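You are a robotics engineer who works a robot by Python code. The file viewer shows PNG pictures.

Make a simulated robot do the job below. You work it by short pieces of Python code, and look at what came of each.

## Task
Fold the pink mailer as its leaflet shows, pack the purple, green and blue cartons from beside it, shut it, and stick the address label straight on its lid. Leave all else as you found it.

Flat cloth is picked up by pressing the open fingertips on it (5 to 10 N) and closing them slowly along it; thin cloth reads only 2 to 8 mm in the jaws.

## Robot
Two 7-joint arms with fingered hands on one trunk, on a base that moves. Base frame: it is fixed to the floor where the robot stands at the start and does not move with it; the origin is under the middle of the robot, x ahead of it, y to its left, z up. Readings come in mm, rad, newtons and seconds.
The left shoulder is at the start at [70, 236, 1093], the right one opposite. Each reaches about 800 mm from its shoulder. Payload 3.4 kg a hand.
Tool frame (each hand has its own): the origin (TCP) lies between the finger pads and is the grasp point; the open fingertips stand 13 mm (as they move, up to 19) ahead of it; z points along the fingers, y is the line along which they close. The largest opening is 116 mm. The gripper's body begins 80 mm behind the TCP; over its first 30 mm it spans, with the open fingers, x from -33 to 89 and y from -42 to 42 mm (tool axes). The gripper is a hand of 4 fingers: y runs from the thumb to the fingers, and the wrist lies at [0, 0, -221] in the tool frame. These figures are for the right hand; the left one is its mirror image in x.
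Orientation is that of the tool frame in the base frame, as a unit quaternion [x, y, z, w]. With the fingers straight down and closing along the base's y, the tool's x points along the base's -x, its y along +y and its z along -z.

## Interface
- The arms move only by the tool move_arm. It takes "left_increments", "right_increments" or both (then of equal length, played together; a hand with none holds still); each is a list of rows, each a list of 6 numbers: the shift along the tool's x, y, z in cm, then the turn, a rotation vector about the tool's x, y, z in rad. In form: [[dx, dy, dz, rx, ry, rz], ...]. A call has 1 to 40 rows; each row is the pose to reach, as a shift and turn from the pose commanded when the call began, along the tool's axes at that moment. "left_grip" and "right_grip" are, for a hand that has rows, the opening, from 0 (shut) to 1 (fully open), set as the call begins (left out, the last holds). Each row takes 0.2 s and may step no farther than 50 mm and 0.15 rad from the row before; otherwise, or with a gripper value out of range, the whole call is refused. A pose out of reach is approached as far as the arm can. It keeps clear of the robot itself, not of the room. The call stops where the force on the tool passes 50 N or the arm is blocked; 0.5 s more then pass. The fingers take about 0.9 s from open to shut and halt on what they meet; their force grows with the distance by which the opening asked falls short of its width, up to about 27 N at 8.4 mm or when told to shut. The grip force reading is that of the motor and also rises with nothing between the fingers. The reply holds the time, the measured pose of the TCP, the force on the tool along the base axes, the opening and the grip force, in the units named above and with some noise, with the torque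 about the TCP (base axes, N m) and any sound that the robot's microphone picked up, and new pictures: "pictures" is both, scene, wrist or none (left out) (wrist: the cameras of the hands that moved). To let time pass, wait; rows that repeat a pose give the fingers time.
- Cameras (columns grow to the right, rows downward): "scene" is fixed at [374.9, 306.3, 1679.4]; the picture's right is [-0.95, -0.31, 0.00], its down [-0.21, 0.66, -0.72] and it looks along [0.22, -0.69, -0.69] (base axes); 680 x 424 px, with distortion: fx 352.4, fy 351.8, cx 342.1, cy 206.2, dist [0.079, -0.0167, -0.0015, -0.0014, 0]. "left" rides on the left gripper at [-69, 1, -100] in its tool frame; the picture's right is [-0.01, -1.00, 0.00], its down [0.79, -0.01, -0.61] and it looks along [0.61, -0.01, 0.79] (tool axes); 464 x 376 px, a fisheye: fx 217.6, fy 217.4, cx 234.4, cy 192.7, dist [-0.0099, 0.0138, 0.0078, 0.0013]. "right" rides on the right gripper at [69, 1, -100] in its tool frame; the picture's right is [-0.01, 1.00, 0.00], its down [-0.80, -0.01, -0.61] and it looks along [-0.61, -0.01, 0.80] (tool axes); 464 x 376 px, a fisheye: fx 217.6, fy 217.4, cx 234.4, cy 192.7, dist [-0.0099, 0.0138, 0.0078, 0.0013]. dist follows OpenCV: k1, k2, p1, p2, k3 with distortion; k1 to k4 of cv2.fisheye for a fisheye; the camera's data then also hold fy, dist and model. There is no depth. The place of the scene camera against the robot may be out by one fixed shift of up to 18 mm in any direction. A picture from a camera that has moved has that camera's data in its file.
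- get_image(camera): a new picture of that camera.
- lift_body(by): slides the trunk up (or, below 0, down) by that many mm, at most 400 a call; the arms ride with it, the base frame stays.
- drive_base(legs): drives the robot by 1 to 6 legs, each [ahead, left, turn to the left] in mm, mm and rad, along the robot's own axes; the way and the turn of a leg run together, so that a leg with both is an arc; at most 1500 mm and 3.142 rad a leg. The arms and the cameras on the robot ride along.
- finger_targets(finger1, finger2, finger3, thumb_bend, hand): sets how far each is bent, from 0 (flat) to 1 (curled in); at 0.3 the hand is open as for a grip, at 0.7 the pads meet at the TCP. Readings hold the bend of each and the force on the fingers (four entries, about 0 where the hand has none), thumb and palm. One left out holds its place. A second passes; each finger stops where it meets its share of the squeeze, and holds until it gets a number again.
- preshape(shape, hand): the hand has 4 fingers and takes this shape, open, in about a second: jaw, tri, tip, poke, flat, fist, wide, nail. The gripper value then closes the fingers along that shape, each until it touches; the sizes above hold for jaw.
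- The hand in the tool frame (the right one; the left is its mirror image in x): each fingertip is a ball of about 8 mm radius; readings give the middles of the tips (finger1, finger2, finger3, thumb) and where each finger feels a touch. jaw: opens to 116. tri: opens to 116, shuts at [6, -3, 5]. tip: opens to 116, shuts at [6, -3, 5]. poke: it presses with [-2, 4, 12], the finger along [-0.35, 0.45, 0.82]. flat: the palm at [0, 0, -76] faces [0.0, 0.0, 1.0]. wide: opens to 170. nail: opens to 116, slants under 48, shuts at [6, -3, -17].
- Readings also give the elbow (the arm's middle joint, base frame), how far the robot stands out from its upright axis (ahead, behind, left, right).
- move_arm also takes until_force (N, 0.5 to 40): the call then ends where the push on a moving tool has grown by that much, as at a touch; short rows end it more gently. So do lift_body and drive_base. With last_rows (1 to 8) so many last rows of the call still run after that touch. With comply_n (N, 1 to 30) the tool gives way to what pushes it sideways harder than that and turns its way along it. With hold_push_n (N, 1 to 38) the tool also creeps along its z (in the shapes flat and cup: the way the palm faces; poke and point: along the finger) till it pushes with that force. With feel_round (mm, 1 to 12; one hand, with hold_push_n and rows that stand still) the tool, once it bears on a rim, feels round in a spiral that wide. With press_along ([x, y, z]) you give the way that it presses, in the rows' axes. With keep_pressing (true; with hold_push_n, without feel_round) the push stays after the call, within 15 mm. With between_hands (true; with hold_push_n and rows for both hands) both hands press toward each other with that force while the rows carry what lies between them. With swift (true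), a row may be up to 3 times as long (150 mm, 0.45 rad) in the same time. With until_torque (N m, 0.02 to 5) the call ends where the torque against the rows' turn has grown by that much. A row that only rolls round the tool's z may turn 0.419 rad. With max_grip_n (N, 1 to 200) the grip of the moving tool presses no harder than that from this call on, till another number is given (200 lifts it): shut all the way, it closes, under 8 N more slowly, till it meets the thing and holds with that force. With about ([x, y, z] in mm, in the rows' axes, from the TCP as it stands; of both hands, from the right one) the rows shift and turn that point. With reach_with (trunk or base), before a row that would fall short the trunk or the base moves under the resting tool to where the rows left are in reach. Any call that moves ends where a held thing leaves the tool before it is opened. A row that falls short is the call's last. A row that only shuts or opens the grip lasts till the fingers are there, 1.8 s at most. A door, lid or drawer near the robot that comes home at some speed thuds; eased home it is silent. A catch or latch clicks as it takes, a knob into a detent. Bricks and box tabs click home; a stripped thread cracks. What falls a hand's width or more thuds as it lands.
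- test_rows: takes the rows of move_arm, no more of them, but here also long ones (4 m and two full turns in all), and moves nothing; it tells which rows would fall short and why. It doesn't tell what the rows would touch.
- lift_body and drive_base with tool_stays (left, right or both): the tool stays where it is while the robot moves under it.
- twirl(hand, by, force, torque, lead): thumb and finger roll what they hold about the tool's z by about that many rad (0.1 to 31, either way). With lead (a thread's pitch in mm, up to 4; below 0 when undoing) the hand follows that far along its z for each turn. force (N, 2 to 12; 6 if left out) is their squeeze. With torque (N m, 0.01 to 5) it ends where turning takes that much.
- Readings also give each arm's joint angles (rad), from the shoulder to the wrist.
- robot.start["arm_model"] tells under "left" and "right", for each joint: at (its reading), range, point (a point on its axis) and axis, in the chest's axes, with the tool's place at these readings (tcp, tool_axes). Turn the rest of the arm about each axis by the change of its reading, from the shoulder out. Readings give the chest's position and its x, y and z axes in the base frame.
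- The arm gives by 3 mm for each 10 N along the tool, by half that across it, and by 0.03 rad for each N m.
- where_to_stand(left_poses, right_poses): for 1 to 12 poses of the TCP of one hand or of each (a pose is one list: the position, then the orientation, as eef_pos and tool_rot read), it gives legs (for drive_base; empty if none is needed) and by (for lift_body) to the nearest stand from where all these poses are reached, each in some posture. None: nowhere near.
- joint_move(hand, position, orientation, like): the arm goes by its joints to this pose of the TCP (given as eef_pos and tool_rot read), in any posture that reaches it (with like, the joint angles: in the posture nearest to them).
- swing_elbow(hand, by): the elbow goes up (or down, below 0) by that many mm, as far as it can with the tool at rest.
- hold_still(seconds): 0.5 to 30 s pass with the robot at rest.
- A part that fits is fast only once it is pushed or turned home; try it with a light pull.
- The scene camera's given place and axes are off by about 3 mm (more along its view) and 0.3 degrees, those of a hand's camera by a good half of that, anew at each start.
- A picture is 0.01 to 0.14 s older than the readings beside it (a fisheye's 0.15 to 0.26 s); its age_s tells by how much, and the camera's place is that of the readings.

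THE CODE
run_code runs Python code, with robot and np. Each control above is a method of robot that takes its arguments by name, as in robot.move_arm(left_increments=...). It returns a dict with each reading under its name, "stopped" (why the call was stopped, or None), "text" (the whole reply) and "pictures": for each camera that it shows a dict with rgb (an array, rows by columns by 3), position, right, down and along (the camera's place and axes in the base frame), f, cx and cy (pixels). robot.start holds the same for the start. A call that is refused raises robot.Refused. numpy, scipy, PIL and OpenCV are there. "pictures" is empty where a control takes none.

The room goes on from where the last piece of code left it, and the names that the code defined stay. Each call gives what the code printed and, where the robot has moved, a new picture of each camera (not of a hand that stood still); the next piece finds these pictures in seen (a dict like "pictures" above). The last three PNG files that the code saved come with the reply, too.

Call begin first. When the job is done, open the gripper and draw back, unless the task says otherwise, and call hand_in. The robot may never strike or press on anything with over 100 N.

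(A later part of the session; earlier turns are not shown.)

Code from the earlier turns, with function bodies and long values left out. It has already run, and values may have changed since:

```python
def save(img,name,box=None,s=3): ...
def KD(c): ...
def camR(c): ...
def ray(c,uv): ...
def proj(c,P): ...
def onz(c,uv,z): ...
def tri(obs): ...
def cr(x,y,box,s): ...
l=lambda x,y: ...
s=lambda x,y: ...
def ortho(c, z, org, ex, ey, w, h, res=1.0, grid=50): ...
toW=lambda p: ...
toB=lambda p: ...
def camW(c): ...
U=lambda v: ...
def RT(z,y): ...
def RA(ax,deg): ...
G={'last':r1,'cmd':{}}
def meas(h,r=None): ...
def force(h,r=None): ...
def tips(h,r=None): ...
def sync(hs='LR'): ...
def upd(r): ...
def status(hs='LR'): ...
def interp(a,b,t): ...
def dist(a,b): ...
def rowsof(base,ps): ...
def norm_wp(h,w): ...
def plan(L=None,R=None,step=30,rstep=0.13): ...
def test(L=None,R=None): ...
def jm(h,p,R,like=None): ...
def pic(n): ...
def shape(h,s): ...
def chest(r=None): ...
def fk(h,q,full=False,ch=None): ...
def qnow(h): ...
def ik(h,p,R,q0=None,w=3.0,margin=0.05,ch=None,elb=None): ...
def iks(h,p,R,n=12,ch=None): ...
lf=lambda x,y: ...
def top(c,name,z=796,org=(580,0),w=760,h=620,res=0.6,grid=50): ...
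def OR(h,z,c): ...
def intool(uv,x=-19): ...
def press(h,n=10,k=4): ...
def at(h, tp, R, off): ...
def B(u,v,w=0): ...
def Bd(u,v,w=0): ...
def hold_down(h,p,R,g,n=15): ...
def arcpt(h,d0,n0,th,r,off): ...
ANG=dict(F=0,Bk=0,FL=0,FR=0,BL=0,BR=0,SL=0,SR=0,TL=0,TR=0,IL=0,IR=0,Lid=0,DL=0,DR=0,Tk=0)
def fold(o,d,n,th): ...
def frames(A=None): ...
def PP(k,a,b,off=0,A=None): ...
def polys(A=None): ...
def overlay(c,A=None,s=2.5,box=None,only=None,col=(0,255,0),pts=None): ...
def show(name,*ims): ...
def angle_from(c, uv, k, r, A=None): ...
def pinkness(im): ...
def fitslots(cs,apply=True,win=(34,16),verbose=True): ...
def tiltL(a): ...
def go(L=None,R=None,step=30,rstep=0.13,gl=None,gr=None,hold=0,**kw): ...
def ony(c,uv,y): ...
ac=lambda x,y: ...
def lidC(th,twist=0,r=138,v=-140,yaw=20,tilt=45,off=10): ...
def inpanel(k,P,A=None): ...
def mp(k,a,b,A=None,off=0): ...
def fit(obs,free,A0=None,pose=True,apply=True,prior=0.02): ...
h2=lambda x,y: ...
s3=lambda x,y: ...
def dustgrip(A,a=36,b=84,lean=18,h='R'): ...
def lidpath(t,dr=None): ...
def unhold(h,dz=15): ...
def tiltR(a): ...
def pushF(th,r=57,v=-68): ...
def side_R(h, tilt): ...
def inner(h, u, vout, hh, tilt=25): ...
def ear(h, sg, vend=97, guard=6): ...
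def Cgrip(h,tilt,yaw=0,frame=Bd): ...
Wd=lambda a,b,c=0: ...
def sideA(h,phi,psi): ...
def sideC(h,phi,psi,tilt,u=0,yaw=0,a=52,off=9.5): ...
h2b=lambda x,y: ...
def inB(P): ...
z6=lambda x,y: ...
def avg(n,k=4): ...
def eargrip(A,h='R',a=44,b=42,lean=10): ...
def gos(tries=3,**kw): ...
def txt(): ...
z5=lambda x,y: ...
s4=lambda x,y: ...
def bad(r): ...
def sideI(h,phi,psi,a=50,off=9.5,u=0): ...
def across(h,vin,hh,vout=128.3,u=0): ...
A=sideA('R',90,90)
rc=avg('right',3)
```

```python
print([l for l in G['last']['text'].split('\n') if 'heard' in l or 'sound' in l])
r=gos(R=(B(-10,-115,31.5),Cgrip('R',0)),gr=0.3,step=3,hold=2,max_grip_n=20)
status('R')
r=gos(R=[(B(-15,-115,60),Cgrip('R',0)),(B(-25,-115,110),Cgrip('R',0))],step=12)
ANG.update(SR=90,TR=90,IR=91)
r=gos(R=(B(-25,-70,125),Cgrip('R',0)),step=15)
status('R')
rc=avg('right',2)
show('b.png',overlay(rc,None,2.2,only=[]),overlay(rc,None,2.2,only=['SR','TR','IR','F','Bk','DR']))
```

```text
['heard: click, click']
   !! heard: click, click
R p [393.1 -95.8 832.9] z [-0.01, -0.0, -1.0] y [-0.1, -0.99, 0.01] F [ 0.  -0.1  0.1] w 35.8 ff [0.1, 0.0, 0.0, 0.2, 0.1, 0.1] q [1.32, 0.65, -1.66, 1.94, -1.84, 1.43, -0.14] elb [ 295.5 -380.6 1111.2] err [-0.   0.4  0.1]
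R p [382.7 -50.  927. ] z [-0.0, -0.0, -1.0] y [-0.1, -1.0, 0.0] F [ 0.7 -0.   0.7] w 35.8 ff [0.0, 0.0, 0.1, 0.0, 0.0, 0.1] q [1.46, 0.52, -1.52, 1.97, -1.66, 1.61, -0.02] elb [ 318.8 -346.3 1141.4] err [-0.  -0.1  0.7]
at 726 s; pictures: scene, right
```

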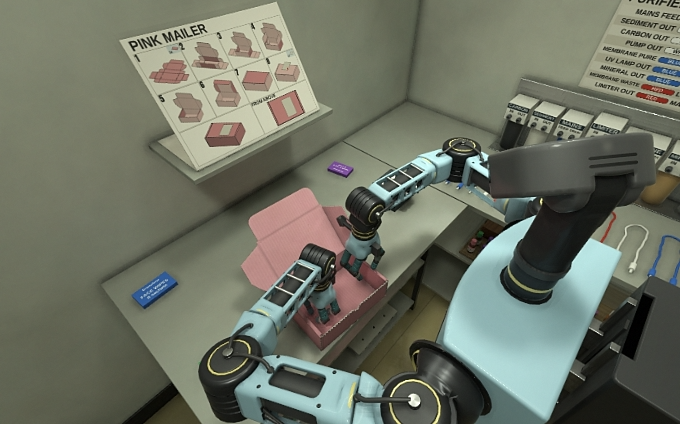

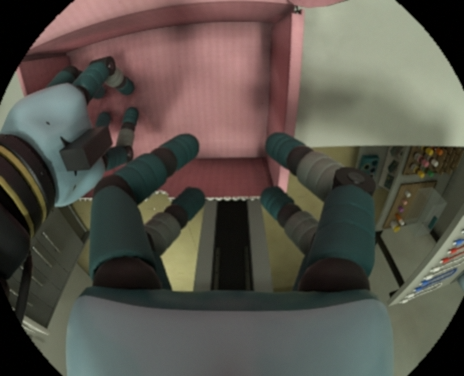

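```python
unhold('L',30)
p,R=G['cmd']['L']
r=gos(L=[(B(-10,55,110),R),(B(-30,150,170),R)],step=20)
r=gos(R=(B(-45,0,110),Cgrip('R',0)),gr=0.9,step=15)
status()
rc=avg('right',3)
show('b.png',overlay(rc,None,4,(0,0,464,260),only=[]))
show('c.png',overlay(rc,None,4,(0,0,464,260),only=['SR','TR','IR','SL','TL','IL','F','Bk']))
```

```text
L p [398.7 169.9 962.9] z [-0.0, -0.0, -1.0] y [-0.99, 0.1, 0.0] F [0. 0. 1.] w 24.6 ff [0.0, 0.0, 0.1, 0.1, 0.0, 0.1] q [1.57, 0.94, -1.51, 2.11, -1.54, 1.62, 1.08] elb [ 253.6  437.5 1169.6] err [-0.8  0.4 -8.4]
R p [369.8  21.3 911.5] z [-0.0, -0.0, -1.0] y [-0.1, -1.0, 0.0] F [-0.2  1.  -0.5] w 104.5 ff [0.1, 0.0, 0.1, 0.0, 0.0, 0.0] q [1.44, 0.27, -1.55, 1.83, -1.7, 1.59, 0.09] elb [ 336.9 -282.1 1130.9] err [ 0.1 -0.4  0.2]
at 733 s; pictures: scene, right, left, b.png, c.png
```

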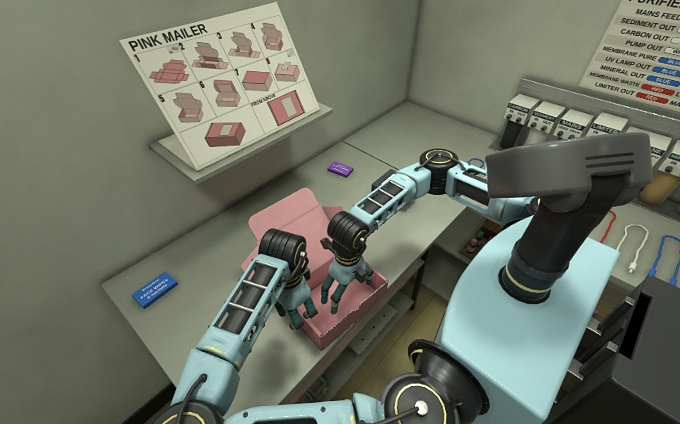

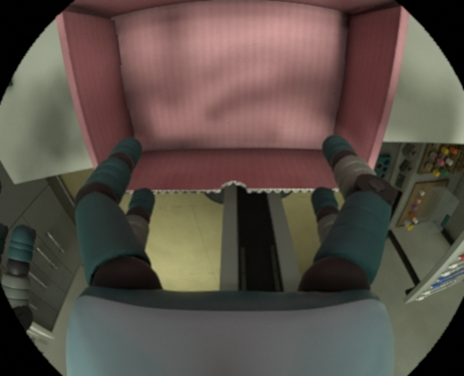

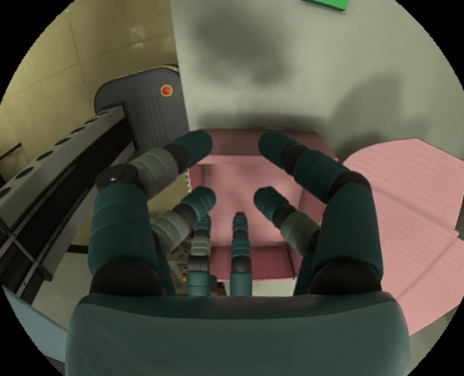

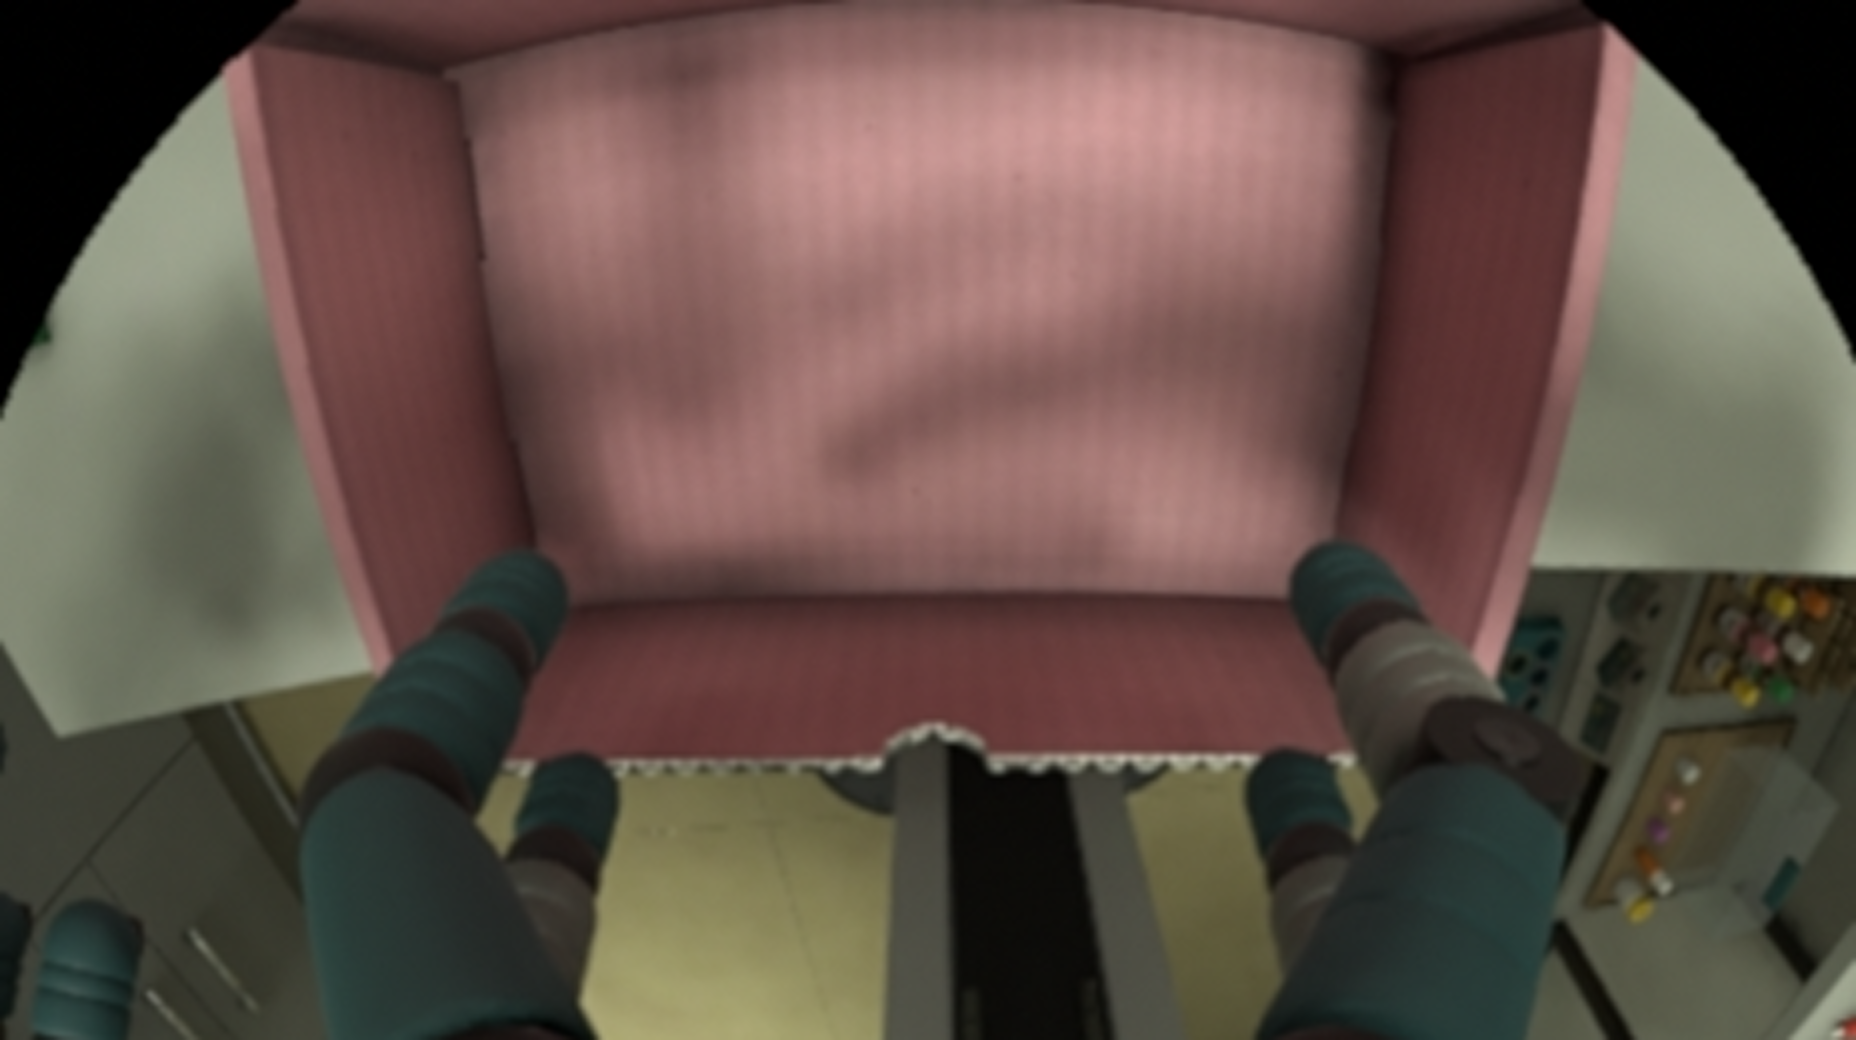

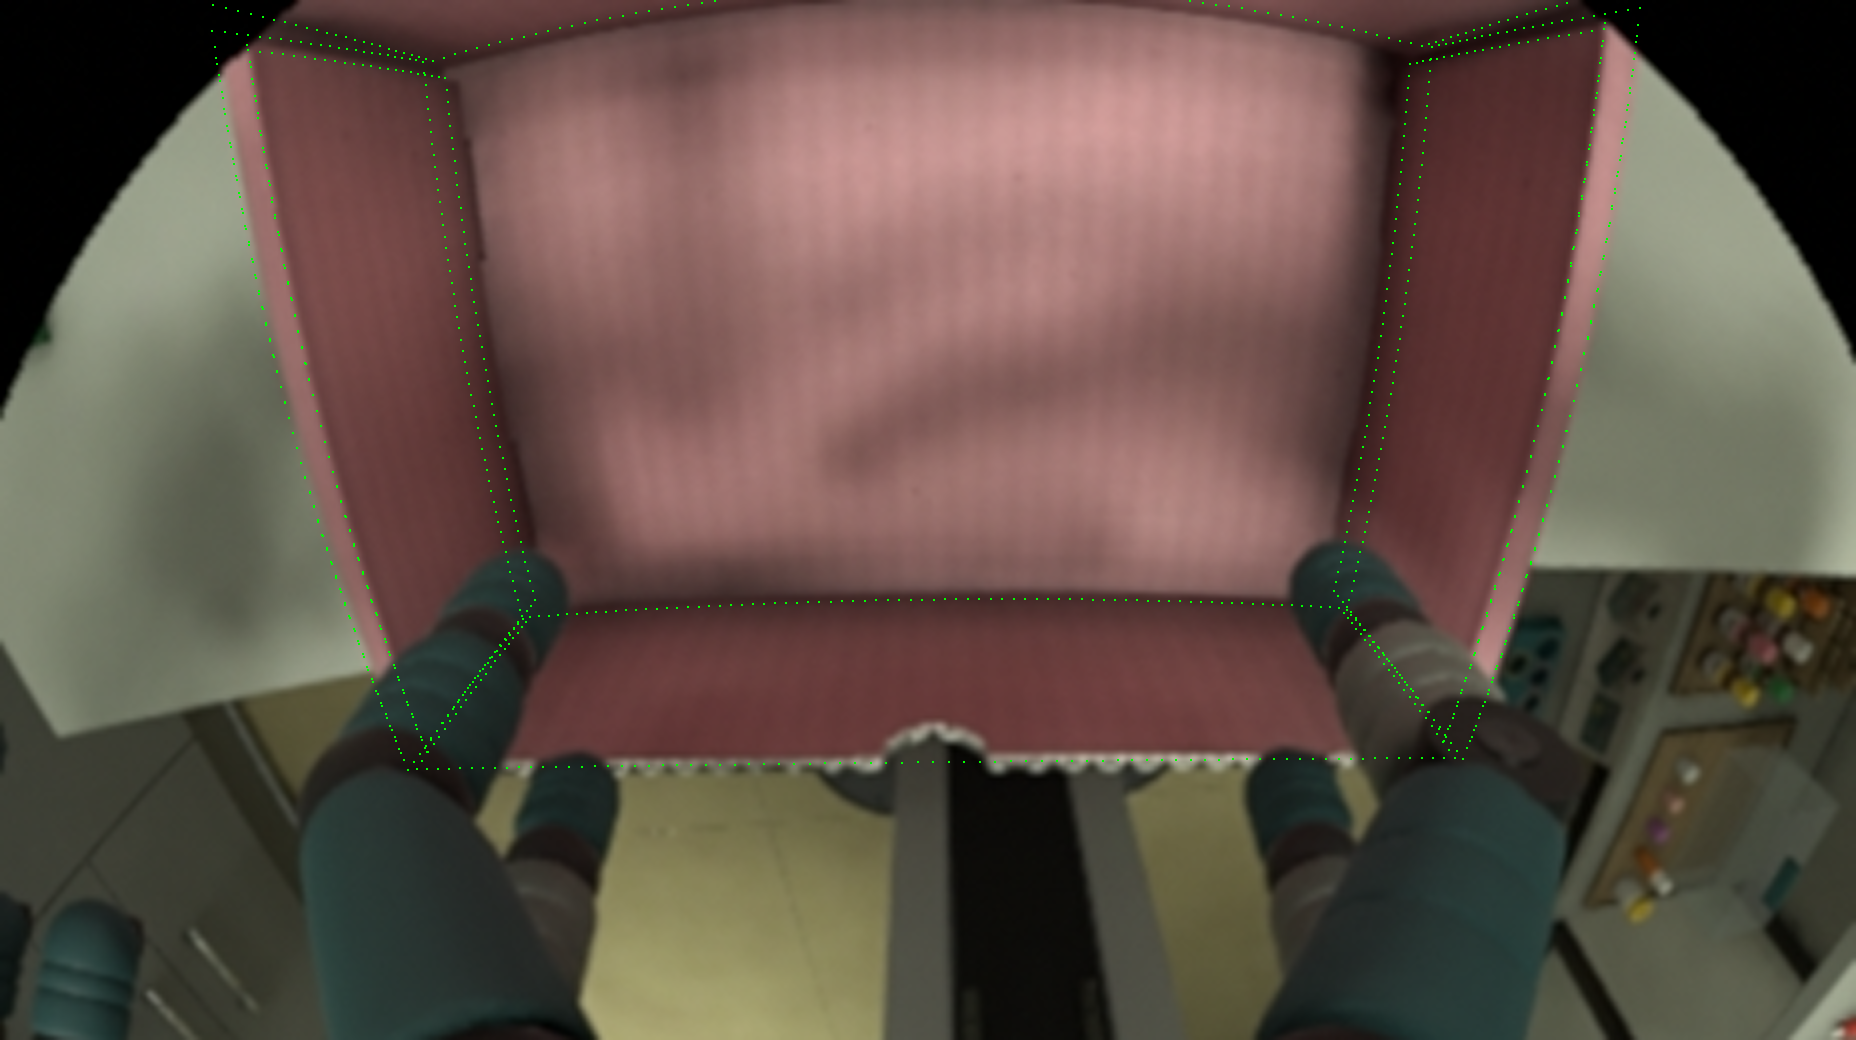

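```python
sync('L')
RsR=OR('R',(0,0,-1),Bd(0,-1)); RsL=OR('L',(0,0,-1),Bd(0,1))
r=gos(R=[(B(-30,0,120),RsR),(B(-3,20,100),RsR)],gr=0.3,step=20)
r=gos(R=(B(-3,30,22),RsR),step=15)
status('R')
r1=avg('right',4)
r=gos(R=[(B(-3,20,105),RsR),(B(-30,-170,150),RsR)],step=25)
r=gos(L=[(B(-3,-20,110),RsL)],gl=0.3,step=25)
r=gos(L=[(B(-3,-30,22),RsL)],step=15)
status('L')
l1=avg('left',4)
bx=(70,90,400,230)
show('b.png',np.vstack([overlay(r1,None,5,bx,only=[]),overlay(l1,None,5,bx,only=[])]))
```

```text
R p [414.7  47.  823.7] z [-0.01, -0.0, -1.0] y [-1.0, 0.1, 0.0] F [0.4 0.3 0. ] w 34.1 ff [0.0, 0.0, 0.0, 0.1, 0.1, 0.0] q [1.27, 0.13, -1.61, 1.49, -1.86, 1.48, 1.48] elb [ 328.3 -244.  1083.3] err [ 0.2 -0.5  0.4]
L p [408.4 -12.6 822.3] z [0.0, 0.0, -1.0] y [-0.99, 0.1, -0.0] F [ 0.3 -0.9 -0.3] w 35.8 ff [0.0, 0.1, 0.1, 0.0, 0.0, 0.0] q [1.36, 0.25, -1.72, 1.63, -1.8, 1.38, 1.32] elb [ 331.7  274.6 1110.4] err [-0.1 -0.3 -1. ]
at 745 s; pictures: scene, right, left, b.png
```

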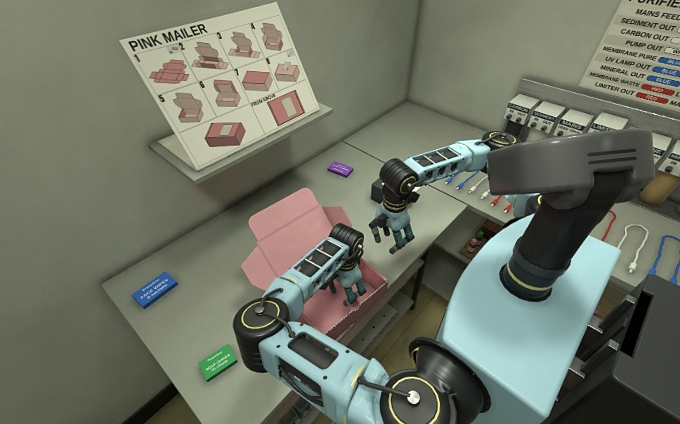

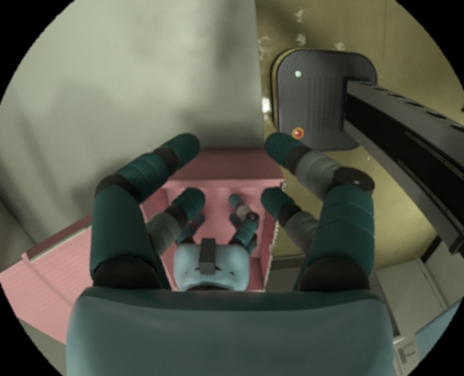

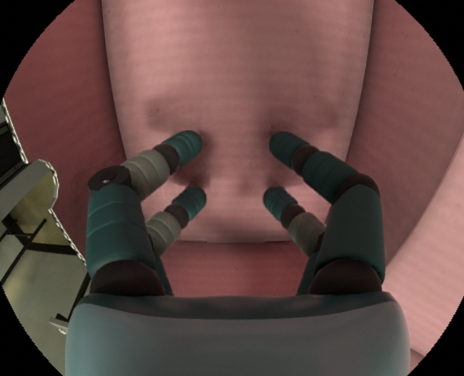

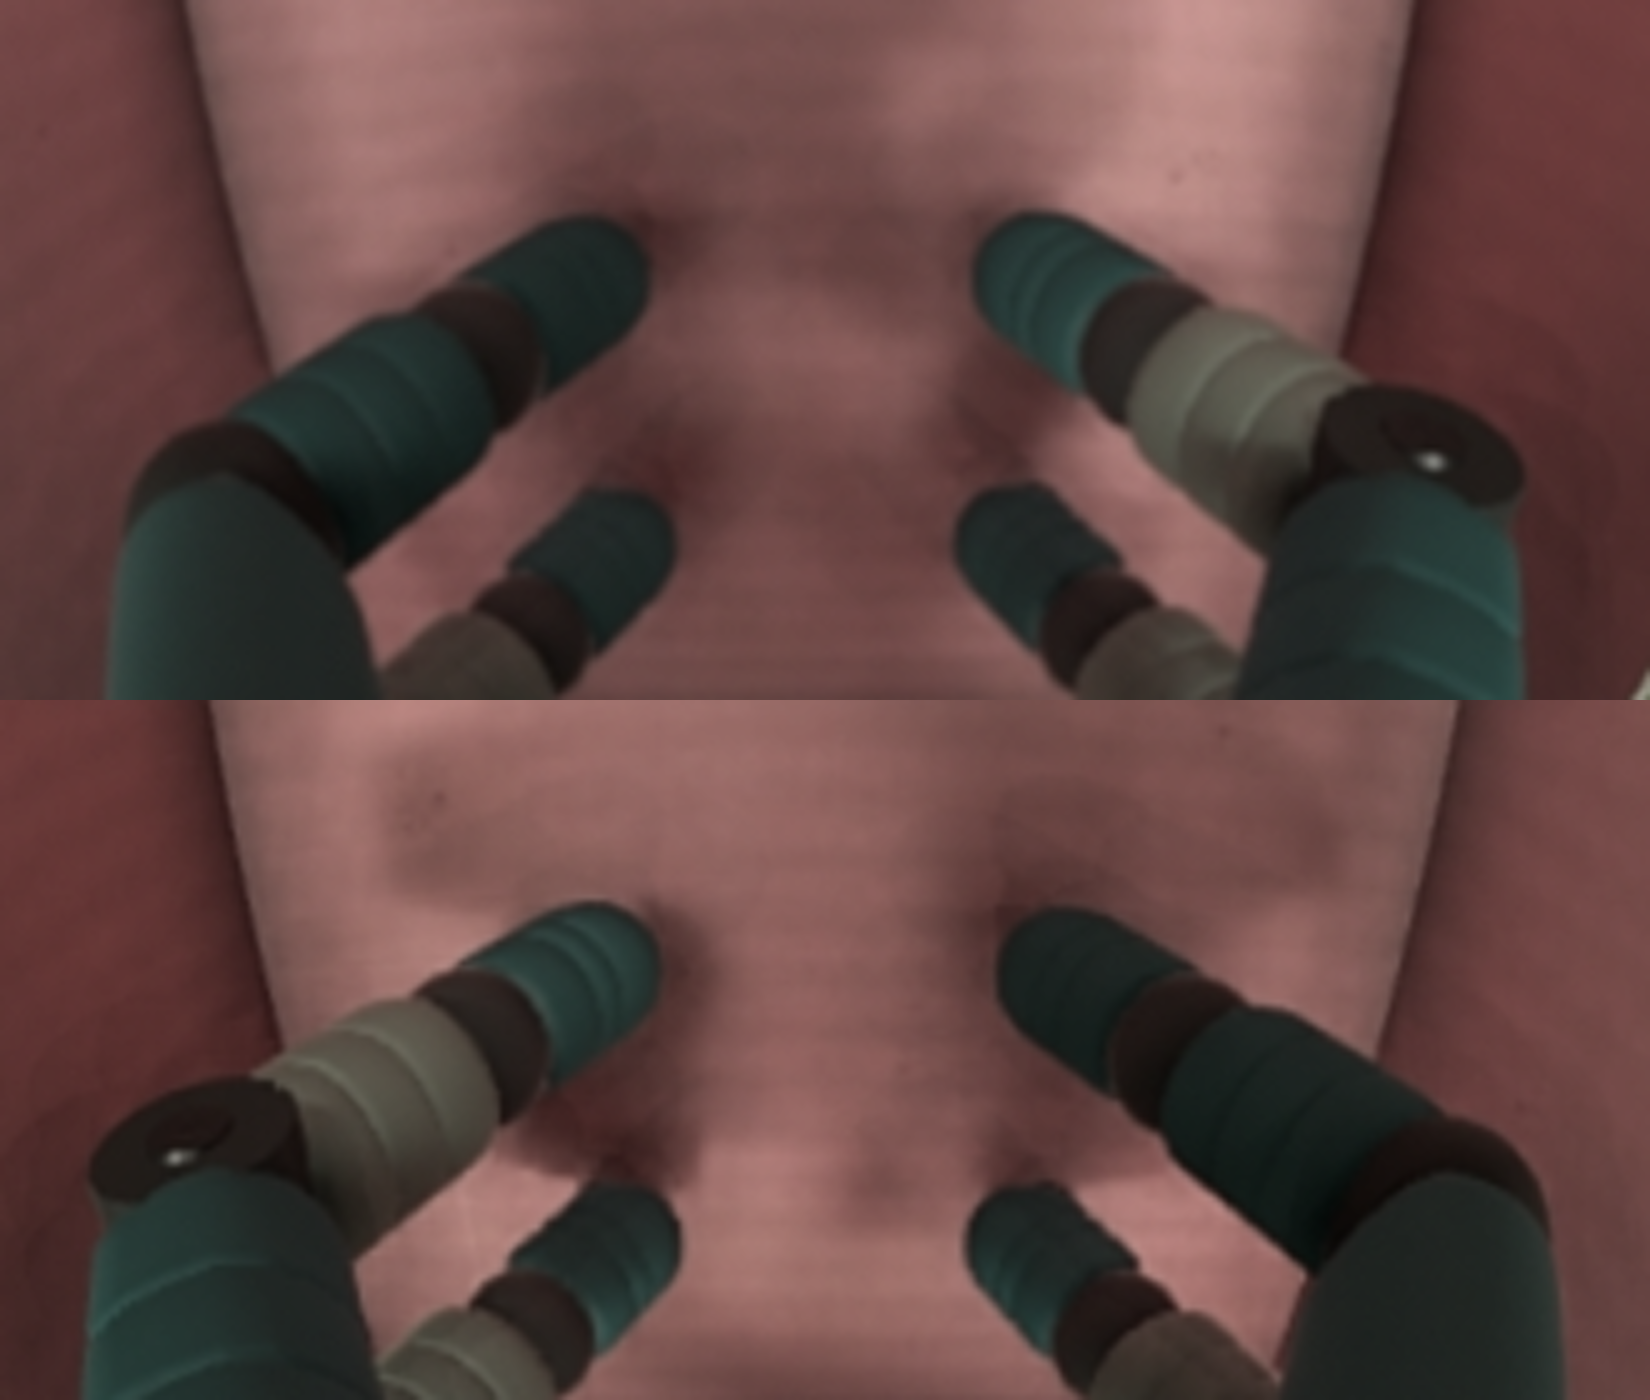

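```python
bx=(150,205,320,290)
def enh(im):
    im=im.astype(float); lo,hi=np.percentile(im,2),np.percentile(im,99.5); return np.clip((im-lo)/(hi-lo)*255,0,255).astype(np.uint8)
show('b.png',np.vstack([enh(overlay(r1,None,9,bx,only=[])),enh(overlay(l1,None,9,bx,only=[]))]))
```

```text
at 745 s; pictures: b.png
```

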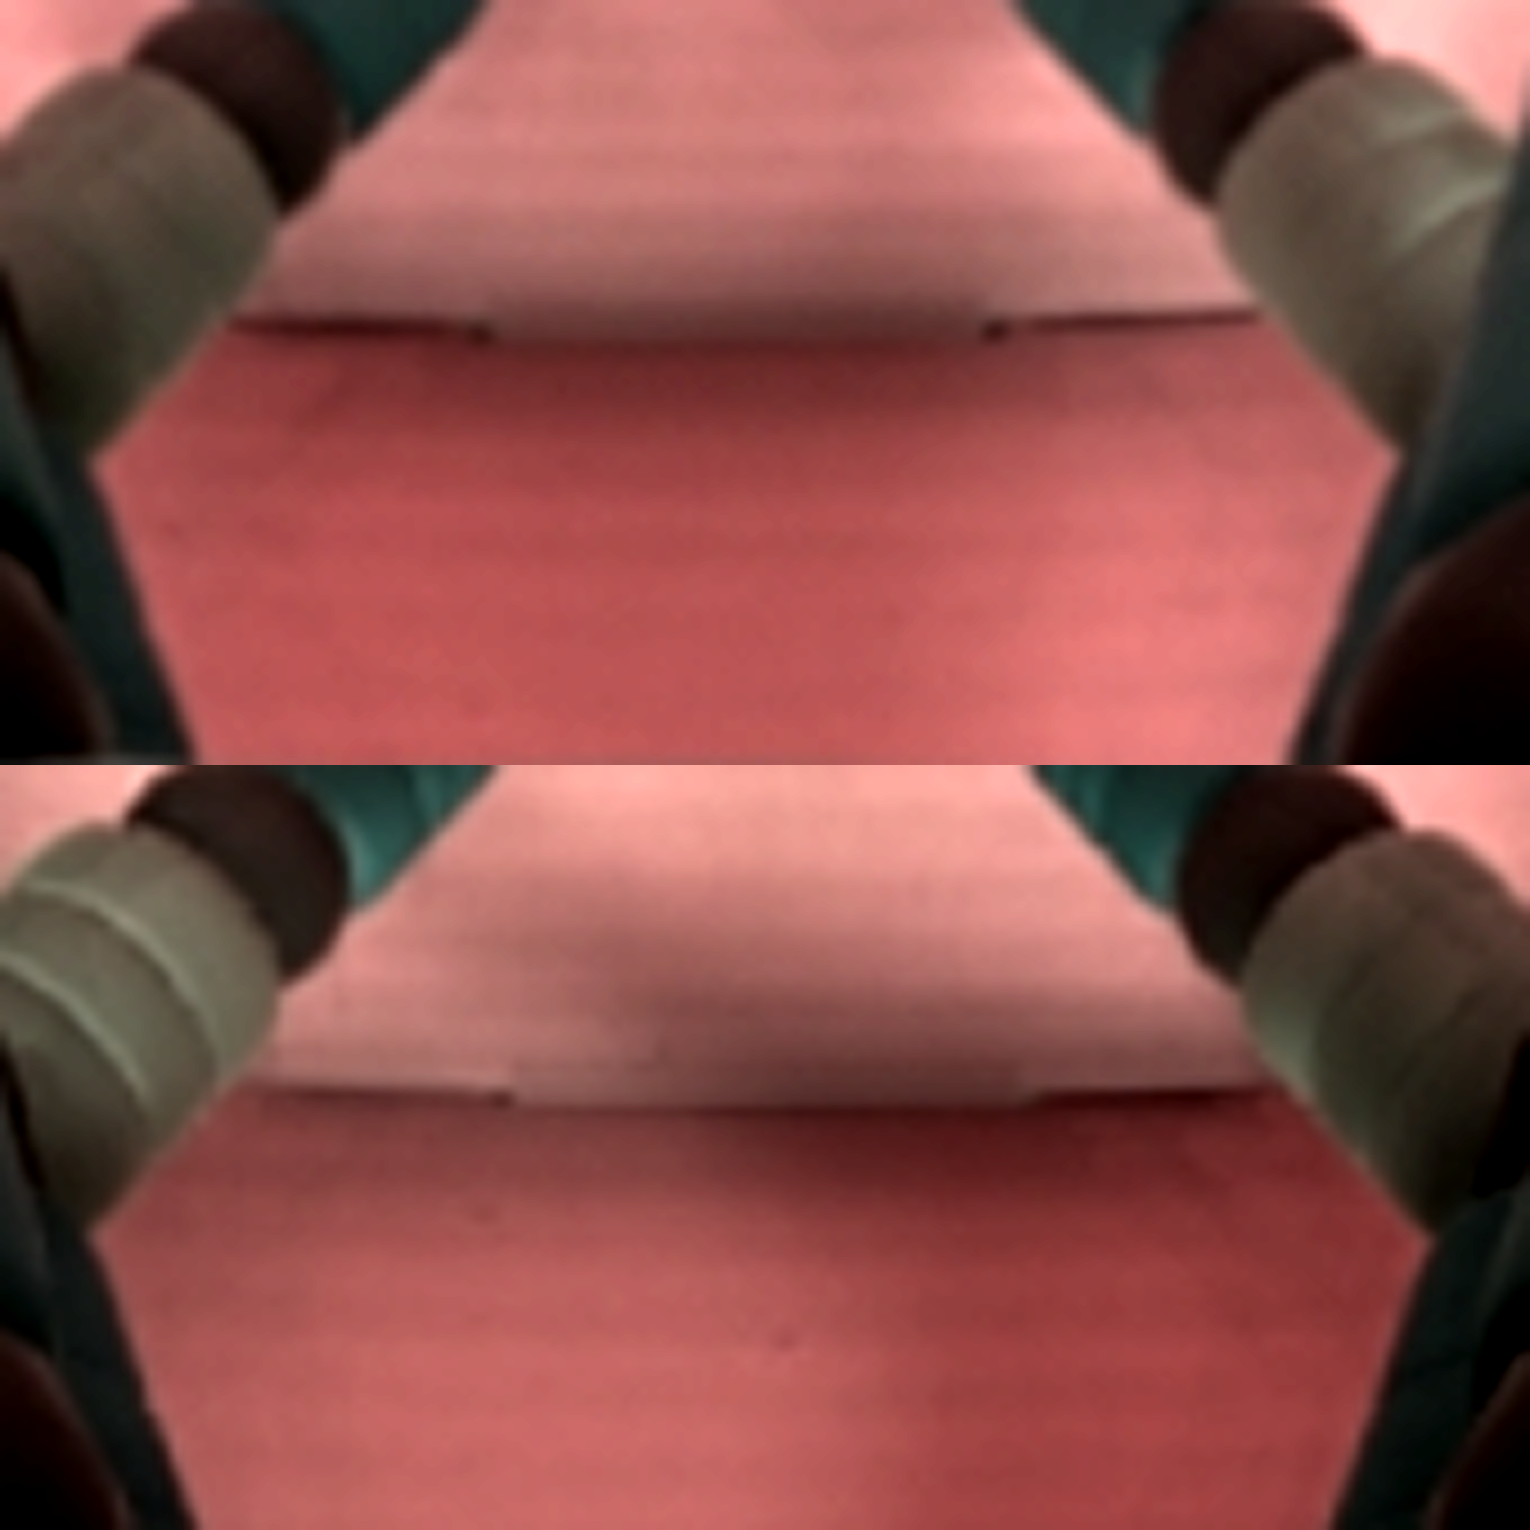

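```python
r=gos(L=[(B(-3,-20,105),RsL),(B(-10,115,125),Cgrip('L',0))],gl=0.35,step=25)
lc=pic('left')
r=gos(L=(B(-10,115,31.5),Cgrip('L',0)),step=12,until_force=5)
status('L')
for v,g in ((115,0.18),(115,0.12),(115,0.06)):
    r=gos(L=(B(-10,v,31.5),Cgrip('L',0)),gl=g,step=3,hold=3,max_grip_n=20)
    status('L'); print(g,G['last']['left_finger_force'],np.round([inB(t) for t in tips('L')],1).tolist())
```

```text
L p [415.2 132.6 832.2] z [0.0, 0.01, -1.0] y [0.1, 1.0, 0.01] F [ 0.2 -0.5 -0.4] w 41.3 ff [0.0, 0.1, 0.0, 0.1, 0.1, 0.0] q [1.4, 0.74, -1.74, 1.92, -1.79, 1.36, -0.45] elb [ 284.8  397.9 1126.6] err [-0.8 -0.1 -0.6]
L p [415.1 132.6 832.2] z [0.0, 0.01, -1.0] y [0.09, 1.0, 0.01] F [0.1 0.4 0.1] w 21.4 ff [0.1, 0.0, 0.1, 0.0, 0.0, 0.0] q [1.4, 0.74, -1.74, 1.92, -1.79, 1.36, -0.45] elb [ 284.8  397.9 1126.6] err [-0.8 -0.  -0.6]
0.18 0.1 [[8.3, 133.4, 27.5], [-30.0, 133.0, 26.9], [-29.3, 97.0, 27.3], [7.1, 95.9, 25.7]]
L p [415.1 132.6 832.1] z [0.0, 0.0, -1.0] y [0.09, 1.0, 0.0] F [ 0.7  0.7 -0.3] w 15.6 ff [1.9, 2.4, 2.9, 0.0, 1.4, 0.1] q [1.4, 0.74, -1.74, 1.92, -1.79, 1.36, -0.45] elb [ 284.8  397.9 1126.6] err [-0.8 -0.  -0.7]
0.12 6.6 [[8.4, 126.6, 29.4], [-29.9, 126.1, 29.2], [-29.5, 104.0, 27.8], [7.5, 102.5, 28.4]]
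L p [415.1 132.6 832. ] z [0.0, 0.01, -1.0] y [0.09, 1.0, 0.01] F [0.  0.2 0.9] w 14.8 ff [13.7, 13.8, 14.5, 0.0, 13.1, 0.0] q [1.4, 0.74, -1.74, 1.92, -1.79, 1.36, -0.45] elb [ 284.8  397.9 1126.6] err [-0.8 -0.  -0.8]
0.06 19.4 [[8.7, 124.5, 29.3], [-30.0, 123.9, 28.2], [-30.0, 105.3, 28.3], [6.6, 105.6, 29.1]]
at 758 s; pictures: scene, left
```

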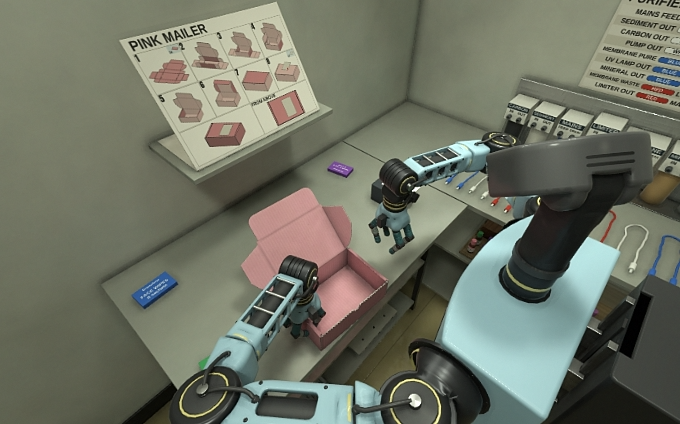

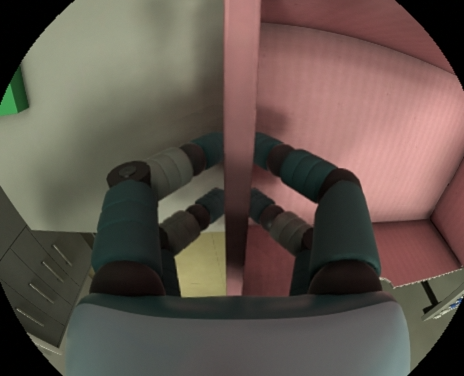

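```python
for hh in (29.5,27.5,25.5):
    r=go(L=(B(-10,115,hh),Cgrip('L',0)),step=1,hold=1); status('L')
r=go(L=(B(-10,115,28),Cgrip('L',0)),gl=0.3,step=3,hold=3); status('L')
print(r['text'])
```

```text
L p [415.8 132.1 832.3] z [0.0, 0.0, -1.0] y [0.09, 1.0, 0.0] F [-1.4  0.7  2.9] w 14.9 ff [14.2, 14.4, 14.8, 0.0, 13.6, 0.0] q [1.4, 0.74, -1.74, 1.92, -1.8, 1.36, -0.45] elb [ 284.3  399.7 1126.2] err [-0.2 -0.6  1.5]
L p [415.9 132.  832. ] z [0.0, 0.0, -1.0] y [0.09, 1.0, 0.0] F [-0.5  0.8  8.4] w 15.0 ff [15.1, 15.4, 16.0, 0.0, 14.4, 0.0] q [1.4, 0.74, -1.74, 1.92, -1.8, 1.35, -0.45] elb [ 284.3  399.7 1126.2] err [-0.  -0.7  3.2]
L p [415.8 132.3 830.9] z [0.0, 0.0, -1.0] y [0.09, 1.0, 0.0] F [-1.6  1.8 12.6] w 15.1 ff [16.3, 16.9, 16.8, 0.0, 15.1, 0.2] q [1.4, 0.74, -1.74, 1.92, -1.8, 1.35, -0.45] elb [ 284.3  399.7 1126.2] err [-0.1 -0.4  4.1]
L p [417.2 133.5 828. ] z [0.0, 0.01, -1.0] y [0.09, 1.0, 0.01] F [ 0.6 -0.5  0.7] w 35.2 ff [0.0, 0.0, 0.0, 0.0, 0.0, 0.1] q [1.39, 0.74, -1.74, 1.91, -1.8, 1.35, -0.45] elb [ 283.4  398.1 1128.1] err [ 1.3  0.8 -1.3]
time: 761.4
left_eef_pos: [604.5, -96.0, 828.0]
left_tool_rot: [0.256, 0.967, 0.003, 0.001]
left_wrist_force: [0.3, -0.7, 0.7]
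left_mean force: [-0.27, 0.0, 1.27]
left_torque: [-0.02, 0.02, 0.02]
left_grip_width: 35.2
left_finger_force: 0.0
left_shape: jaw
left_bend: [0.59, 0.59, 0.58, 0.58]
left_finger forces: [0.0, 0.0, 0.0, 0.0, 0.0, 0.1]
left_fingertips: [[-19.5, 25.4, 5.7], [19.1, 25.0, 4.2], [19.1, -24.9, 3.5], [-17.9, -24.7, 4.5]]
left_joint angles: [1.393, 0.737, -1.74, 1.913, -1.801, 1.349, -0.45]
left_elbow: [591.5, 200.2, 1128.1]
right_eef_pos: [444.4, -336.6, 952.6]
right_tool_rot: [-0.501, 0.865, 0.002, -0.001]
right_wrist_force: [-0.2, 0.8, 0.3]
right_mean force: [0.11, 0.35, 0.07]
right_torque: [-0.03, 0.0, -0.01]
right_grip_width: 34.1
right_finger_force: 0.1
right_shape: jaw
right_bend: [0.58, 0.58, 0.58, 0.59]
right_finger forces: [0.0, 0.0, 0.1, 0.0, 0.0, 0.0]
right_fingertips: [[19.5, 24.6, 5.9], [-19.5, 25.3, 5.6], [-18.8, -24.8, 3.6], [17.9, -25.5, 4.8]]
right_joint angles: [1.41, 0.899, -1.381, 2.203, -1.611, 1.684, 1.389]
right_elbow: [226.5, -546.4, 1144.3]
left joints allow a turn about the tool's z of: [2.443, -3.491]
trunk travel left (down, up): [-675.0, 265.0]
robot x, y, heading: [169.3, -45.9, -0.426]
stands out: [516.0, 263.0, 464.0, 498.0]
chest position: [169.2, -46.5, 1169.2]
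chest axes: [[0.9104, -0.4137, -0.0027], [0.4137, 0.9104, 0.0001], [0.0024, -0.0012, 1.0]]
at 761 s; pictures: scene, left
```

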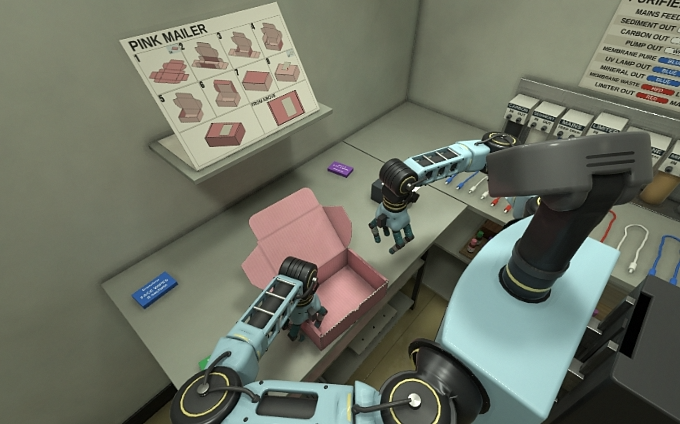

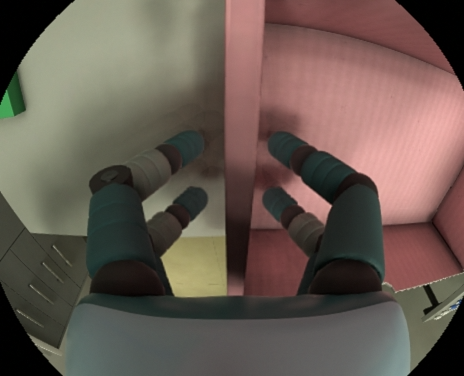

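```python
r=gos(L=(B(-10,115,100),Cgrip('L',0)),step=15)
r=gos(L=(B(-5,115,92),Cgrip('L',0)),gl=0.0,step=15,hold=2)
r=go(L=(B(-5,115,78),Cgrip('L',0)),step=2,until_force=3); status('L'); print(inB(meas('L')[0]))
p0,R0=G['cmd']['L']
for dz in (3,6,9,11):
    r=go(L=(p0-np.array([0,0,dz]),R0),step=1.5,hold=1); status('L')
    if force('L')[2]>29 or r['stopped']: break
r=gos(L=(p0+np.array([0,0,15]),R0),step=4,hold=1); status('L')
```

```text
STOP stopped in row 5 (left hand): the force on the tool changed by as much as was asked; the c
L p [422.3 131.2 889.3] z [0.0, 0.0, -1.0] y [0.1, 1.0, 0.0] F [-0.  -1.2  1.1] w 0.3 ff [0.1, 0.0, 0.0, 0.0, 0.0, 0.0] q [1.48, 0.76, -1.65, 1.95, -1.69, 1.47, -0.46] elb [ 286.   403.3 1149.9] err [0. 0. 0.]
[ -3.6 114.1  88. ]
L p [420.5 131.7 887.9] z [0.01, 0.0, -1.0] y [0.1, 1.0, 0.01] F [ 0.  -0.1  4.2] w 0.3 ff [0.1, 0.1, 0.0, 0.0, 0.1, 0.1] q [1.48, 0.76, -1.66, 1.96, -1.7, 1.46, -0.46] elb [ 286.   403.3 1149.9] err [-1.8  0.5  1.6]
L p [420.7 132.6 887.4] z [0.01, 0.01, -1.0] y [0.1, 1.0, 0.01] F [-0.3  0.1 11.1] w 0.3 ff [0.0, 0.0, 0.0, 0.1, 0.1, 0.0] q [1.48, 0.76, -1.66, 1.96, -1.7, 1.46, -0.46] elb [ 283.5  401.8 1146.5] err [-1.5  1.4  4.1]
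L p [421.  132.2 886.9] z [0.01, 0.01, -1.0] y [0.1, 1.0, 0.01] F [ 0.5  1.1 18.6] w 0.3 ff [15.3, 0.0, 0.0, 0.1, 0.0, 0.0] q [1.48, 0.76, -1.66, 1.96, -1.7, 1.46, -0.46] elb [ 283.8  400.2 1145.9] err [-1.3  1.1  6.6]
L p [420.9 132.1 884.6] z [0.01, 0.01, -1.0] y [0.1, 1.0, 0.01] F [ 0.4  0.8 20.4] w 0.3 ff [16.5, 0.0, 0.1, 0.0, 0.1, 0.0] q [1.48, 0.76, -1.66, 1.96, -1.7, 1.46, -0.46] elb [ 286.1  404.3 1145.7] err [-1.4  0.9  6.3]
L p [421.1 132.3 903.1] z [0.0, 0.01, -1.0] y [0.1, 1.0, 0.01] F [-0.3  1.   0.1] w 0.3 ff [0.0, 0.1, 0.0, 0.0, 0.0, 0.1] q [1.5, 0.76, -1.63, 1.97, -1.66, 1.5, -0.46] elb [ 283.4  402.8 1154.6] err [-1.2  1.1 -1.2]
at 771 s; pictures: scene, left
```

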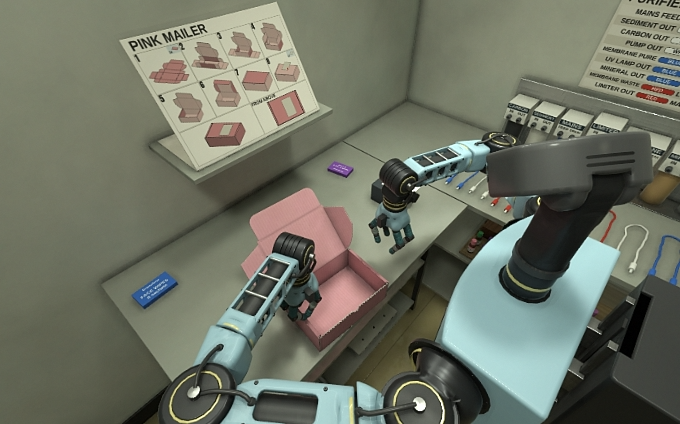

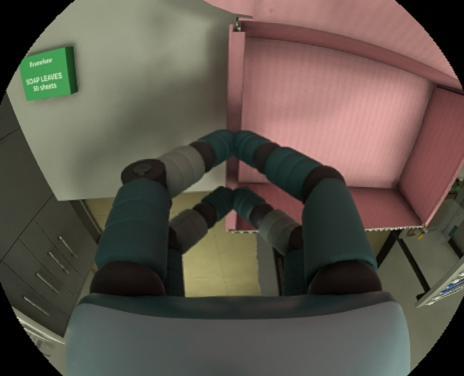

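```python
sync('R')
r=gos(R=(B(-12,-115,105),Cgrip('R',0)),gr=0.0,step=20,hold=2)
r=go(R=(B(-12,-115,93),Cgrip('R',0)),step=6)
r=go(R=(B(-12,-115,78),Cgrip('R',0)),step=2,until_force=3); status('R'); print(inB(meas('R')[0]))
p0,R0=G['cmd']['R']
for dz in (3,6,9):
    r=go(R=(p0-np.array([0,0,dz]),R0),step=1.5,hold=1); status('R')
r=gos(R=(p0+np.array([0,0,15]),R0),step=4,hold=1)
rc=pic('right'); lc=pic('left')
show('b.png',overlay(lc,None,2,only=['SL','TL','IL','F','Bk']),overlay(rc,None,2,only=['SR','TR','IR','F','Bk']))
```

```text
STOP stopped in row 6 (right hand): the force on the tool changed by as much as was asked; the 
R p [391.3 -96.4 888.4] z [-0.0, -0.01, -1.0] y [-0.1, -0.99, 0.01] F [ 0.2 -0.5  0.6] w 0.3 ff [0.0, 0.1, 0.0, 0.1, 0.1, 0.0] q [1.35, 0.67, -1.53, 2.02, -1.77, 1.57, -0.12] elb [ 294.2 -387.1 1123.4] err [0. 0. 0.]
[ -11.8 -115.4   87.1]
R p [391.  -96.2 888. ] z [0.0, -0.01, -1.0] y [-0.1, -0.99, 0.01] F [-0.6  0.5  4.6] w 0.3 ff [0.0, 0.0, 0.0, 0.0, 0.1, 0.1] q [1.35, 0.67, -1.53, 2.02, -1.78, 1.56, -0.12] elb [ 294.2 -387.1 1123.4] err [-0.3  0.2  2.6]
R p [390.2 -95.6 888.7] z [0.01, -0.01, -1.0] y [-0.1, -0.99, 0.01] F [-0.3 -0.3 14.2] w 0.3 ff [0.0, 0.1, 0.0, 0.0, 0.1, 0.0] q [1.34, 0.67, -1.53, 2.02, -1.78, 1.56, -0.12] elb [ 294.4 -384.7 1119.6] err [-1.1  0.8  6.3]
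R p [390.4 -95.3 888.4] z [0.01, -0.01, -1.0] y [-0.1, -0.99, 0.01] F [ 0.4 -0.1 22. ] w 0.3 ff [0.1, 0.1, 0.1, 0.0, 0.0, 0.0] q [1.34, 0.67, -1.53, 2.01, -1.78, 1.56, -0.13] elb [ 294.4 -384.7 1119.6] err [-0.9  1.1  9. ]
at 782 s; pictures: scene, right, b.png
```

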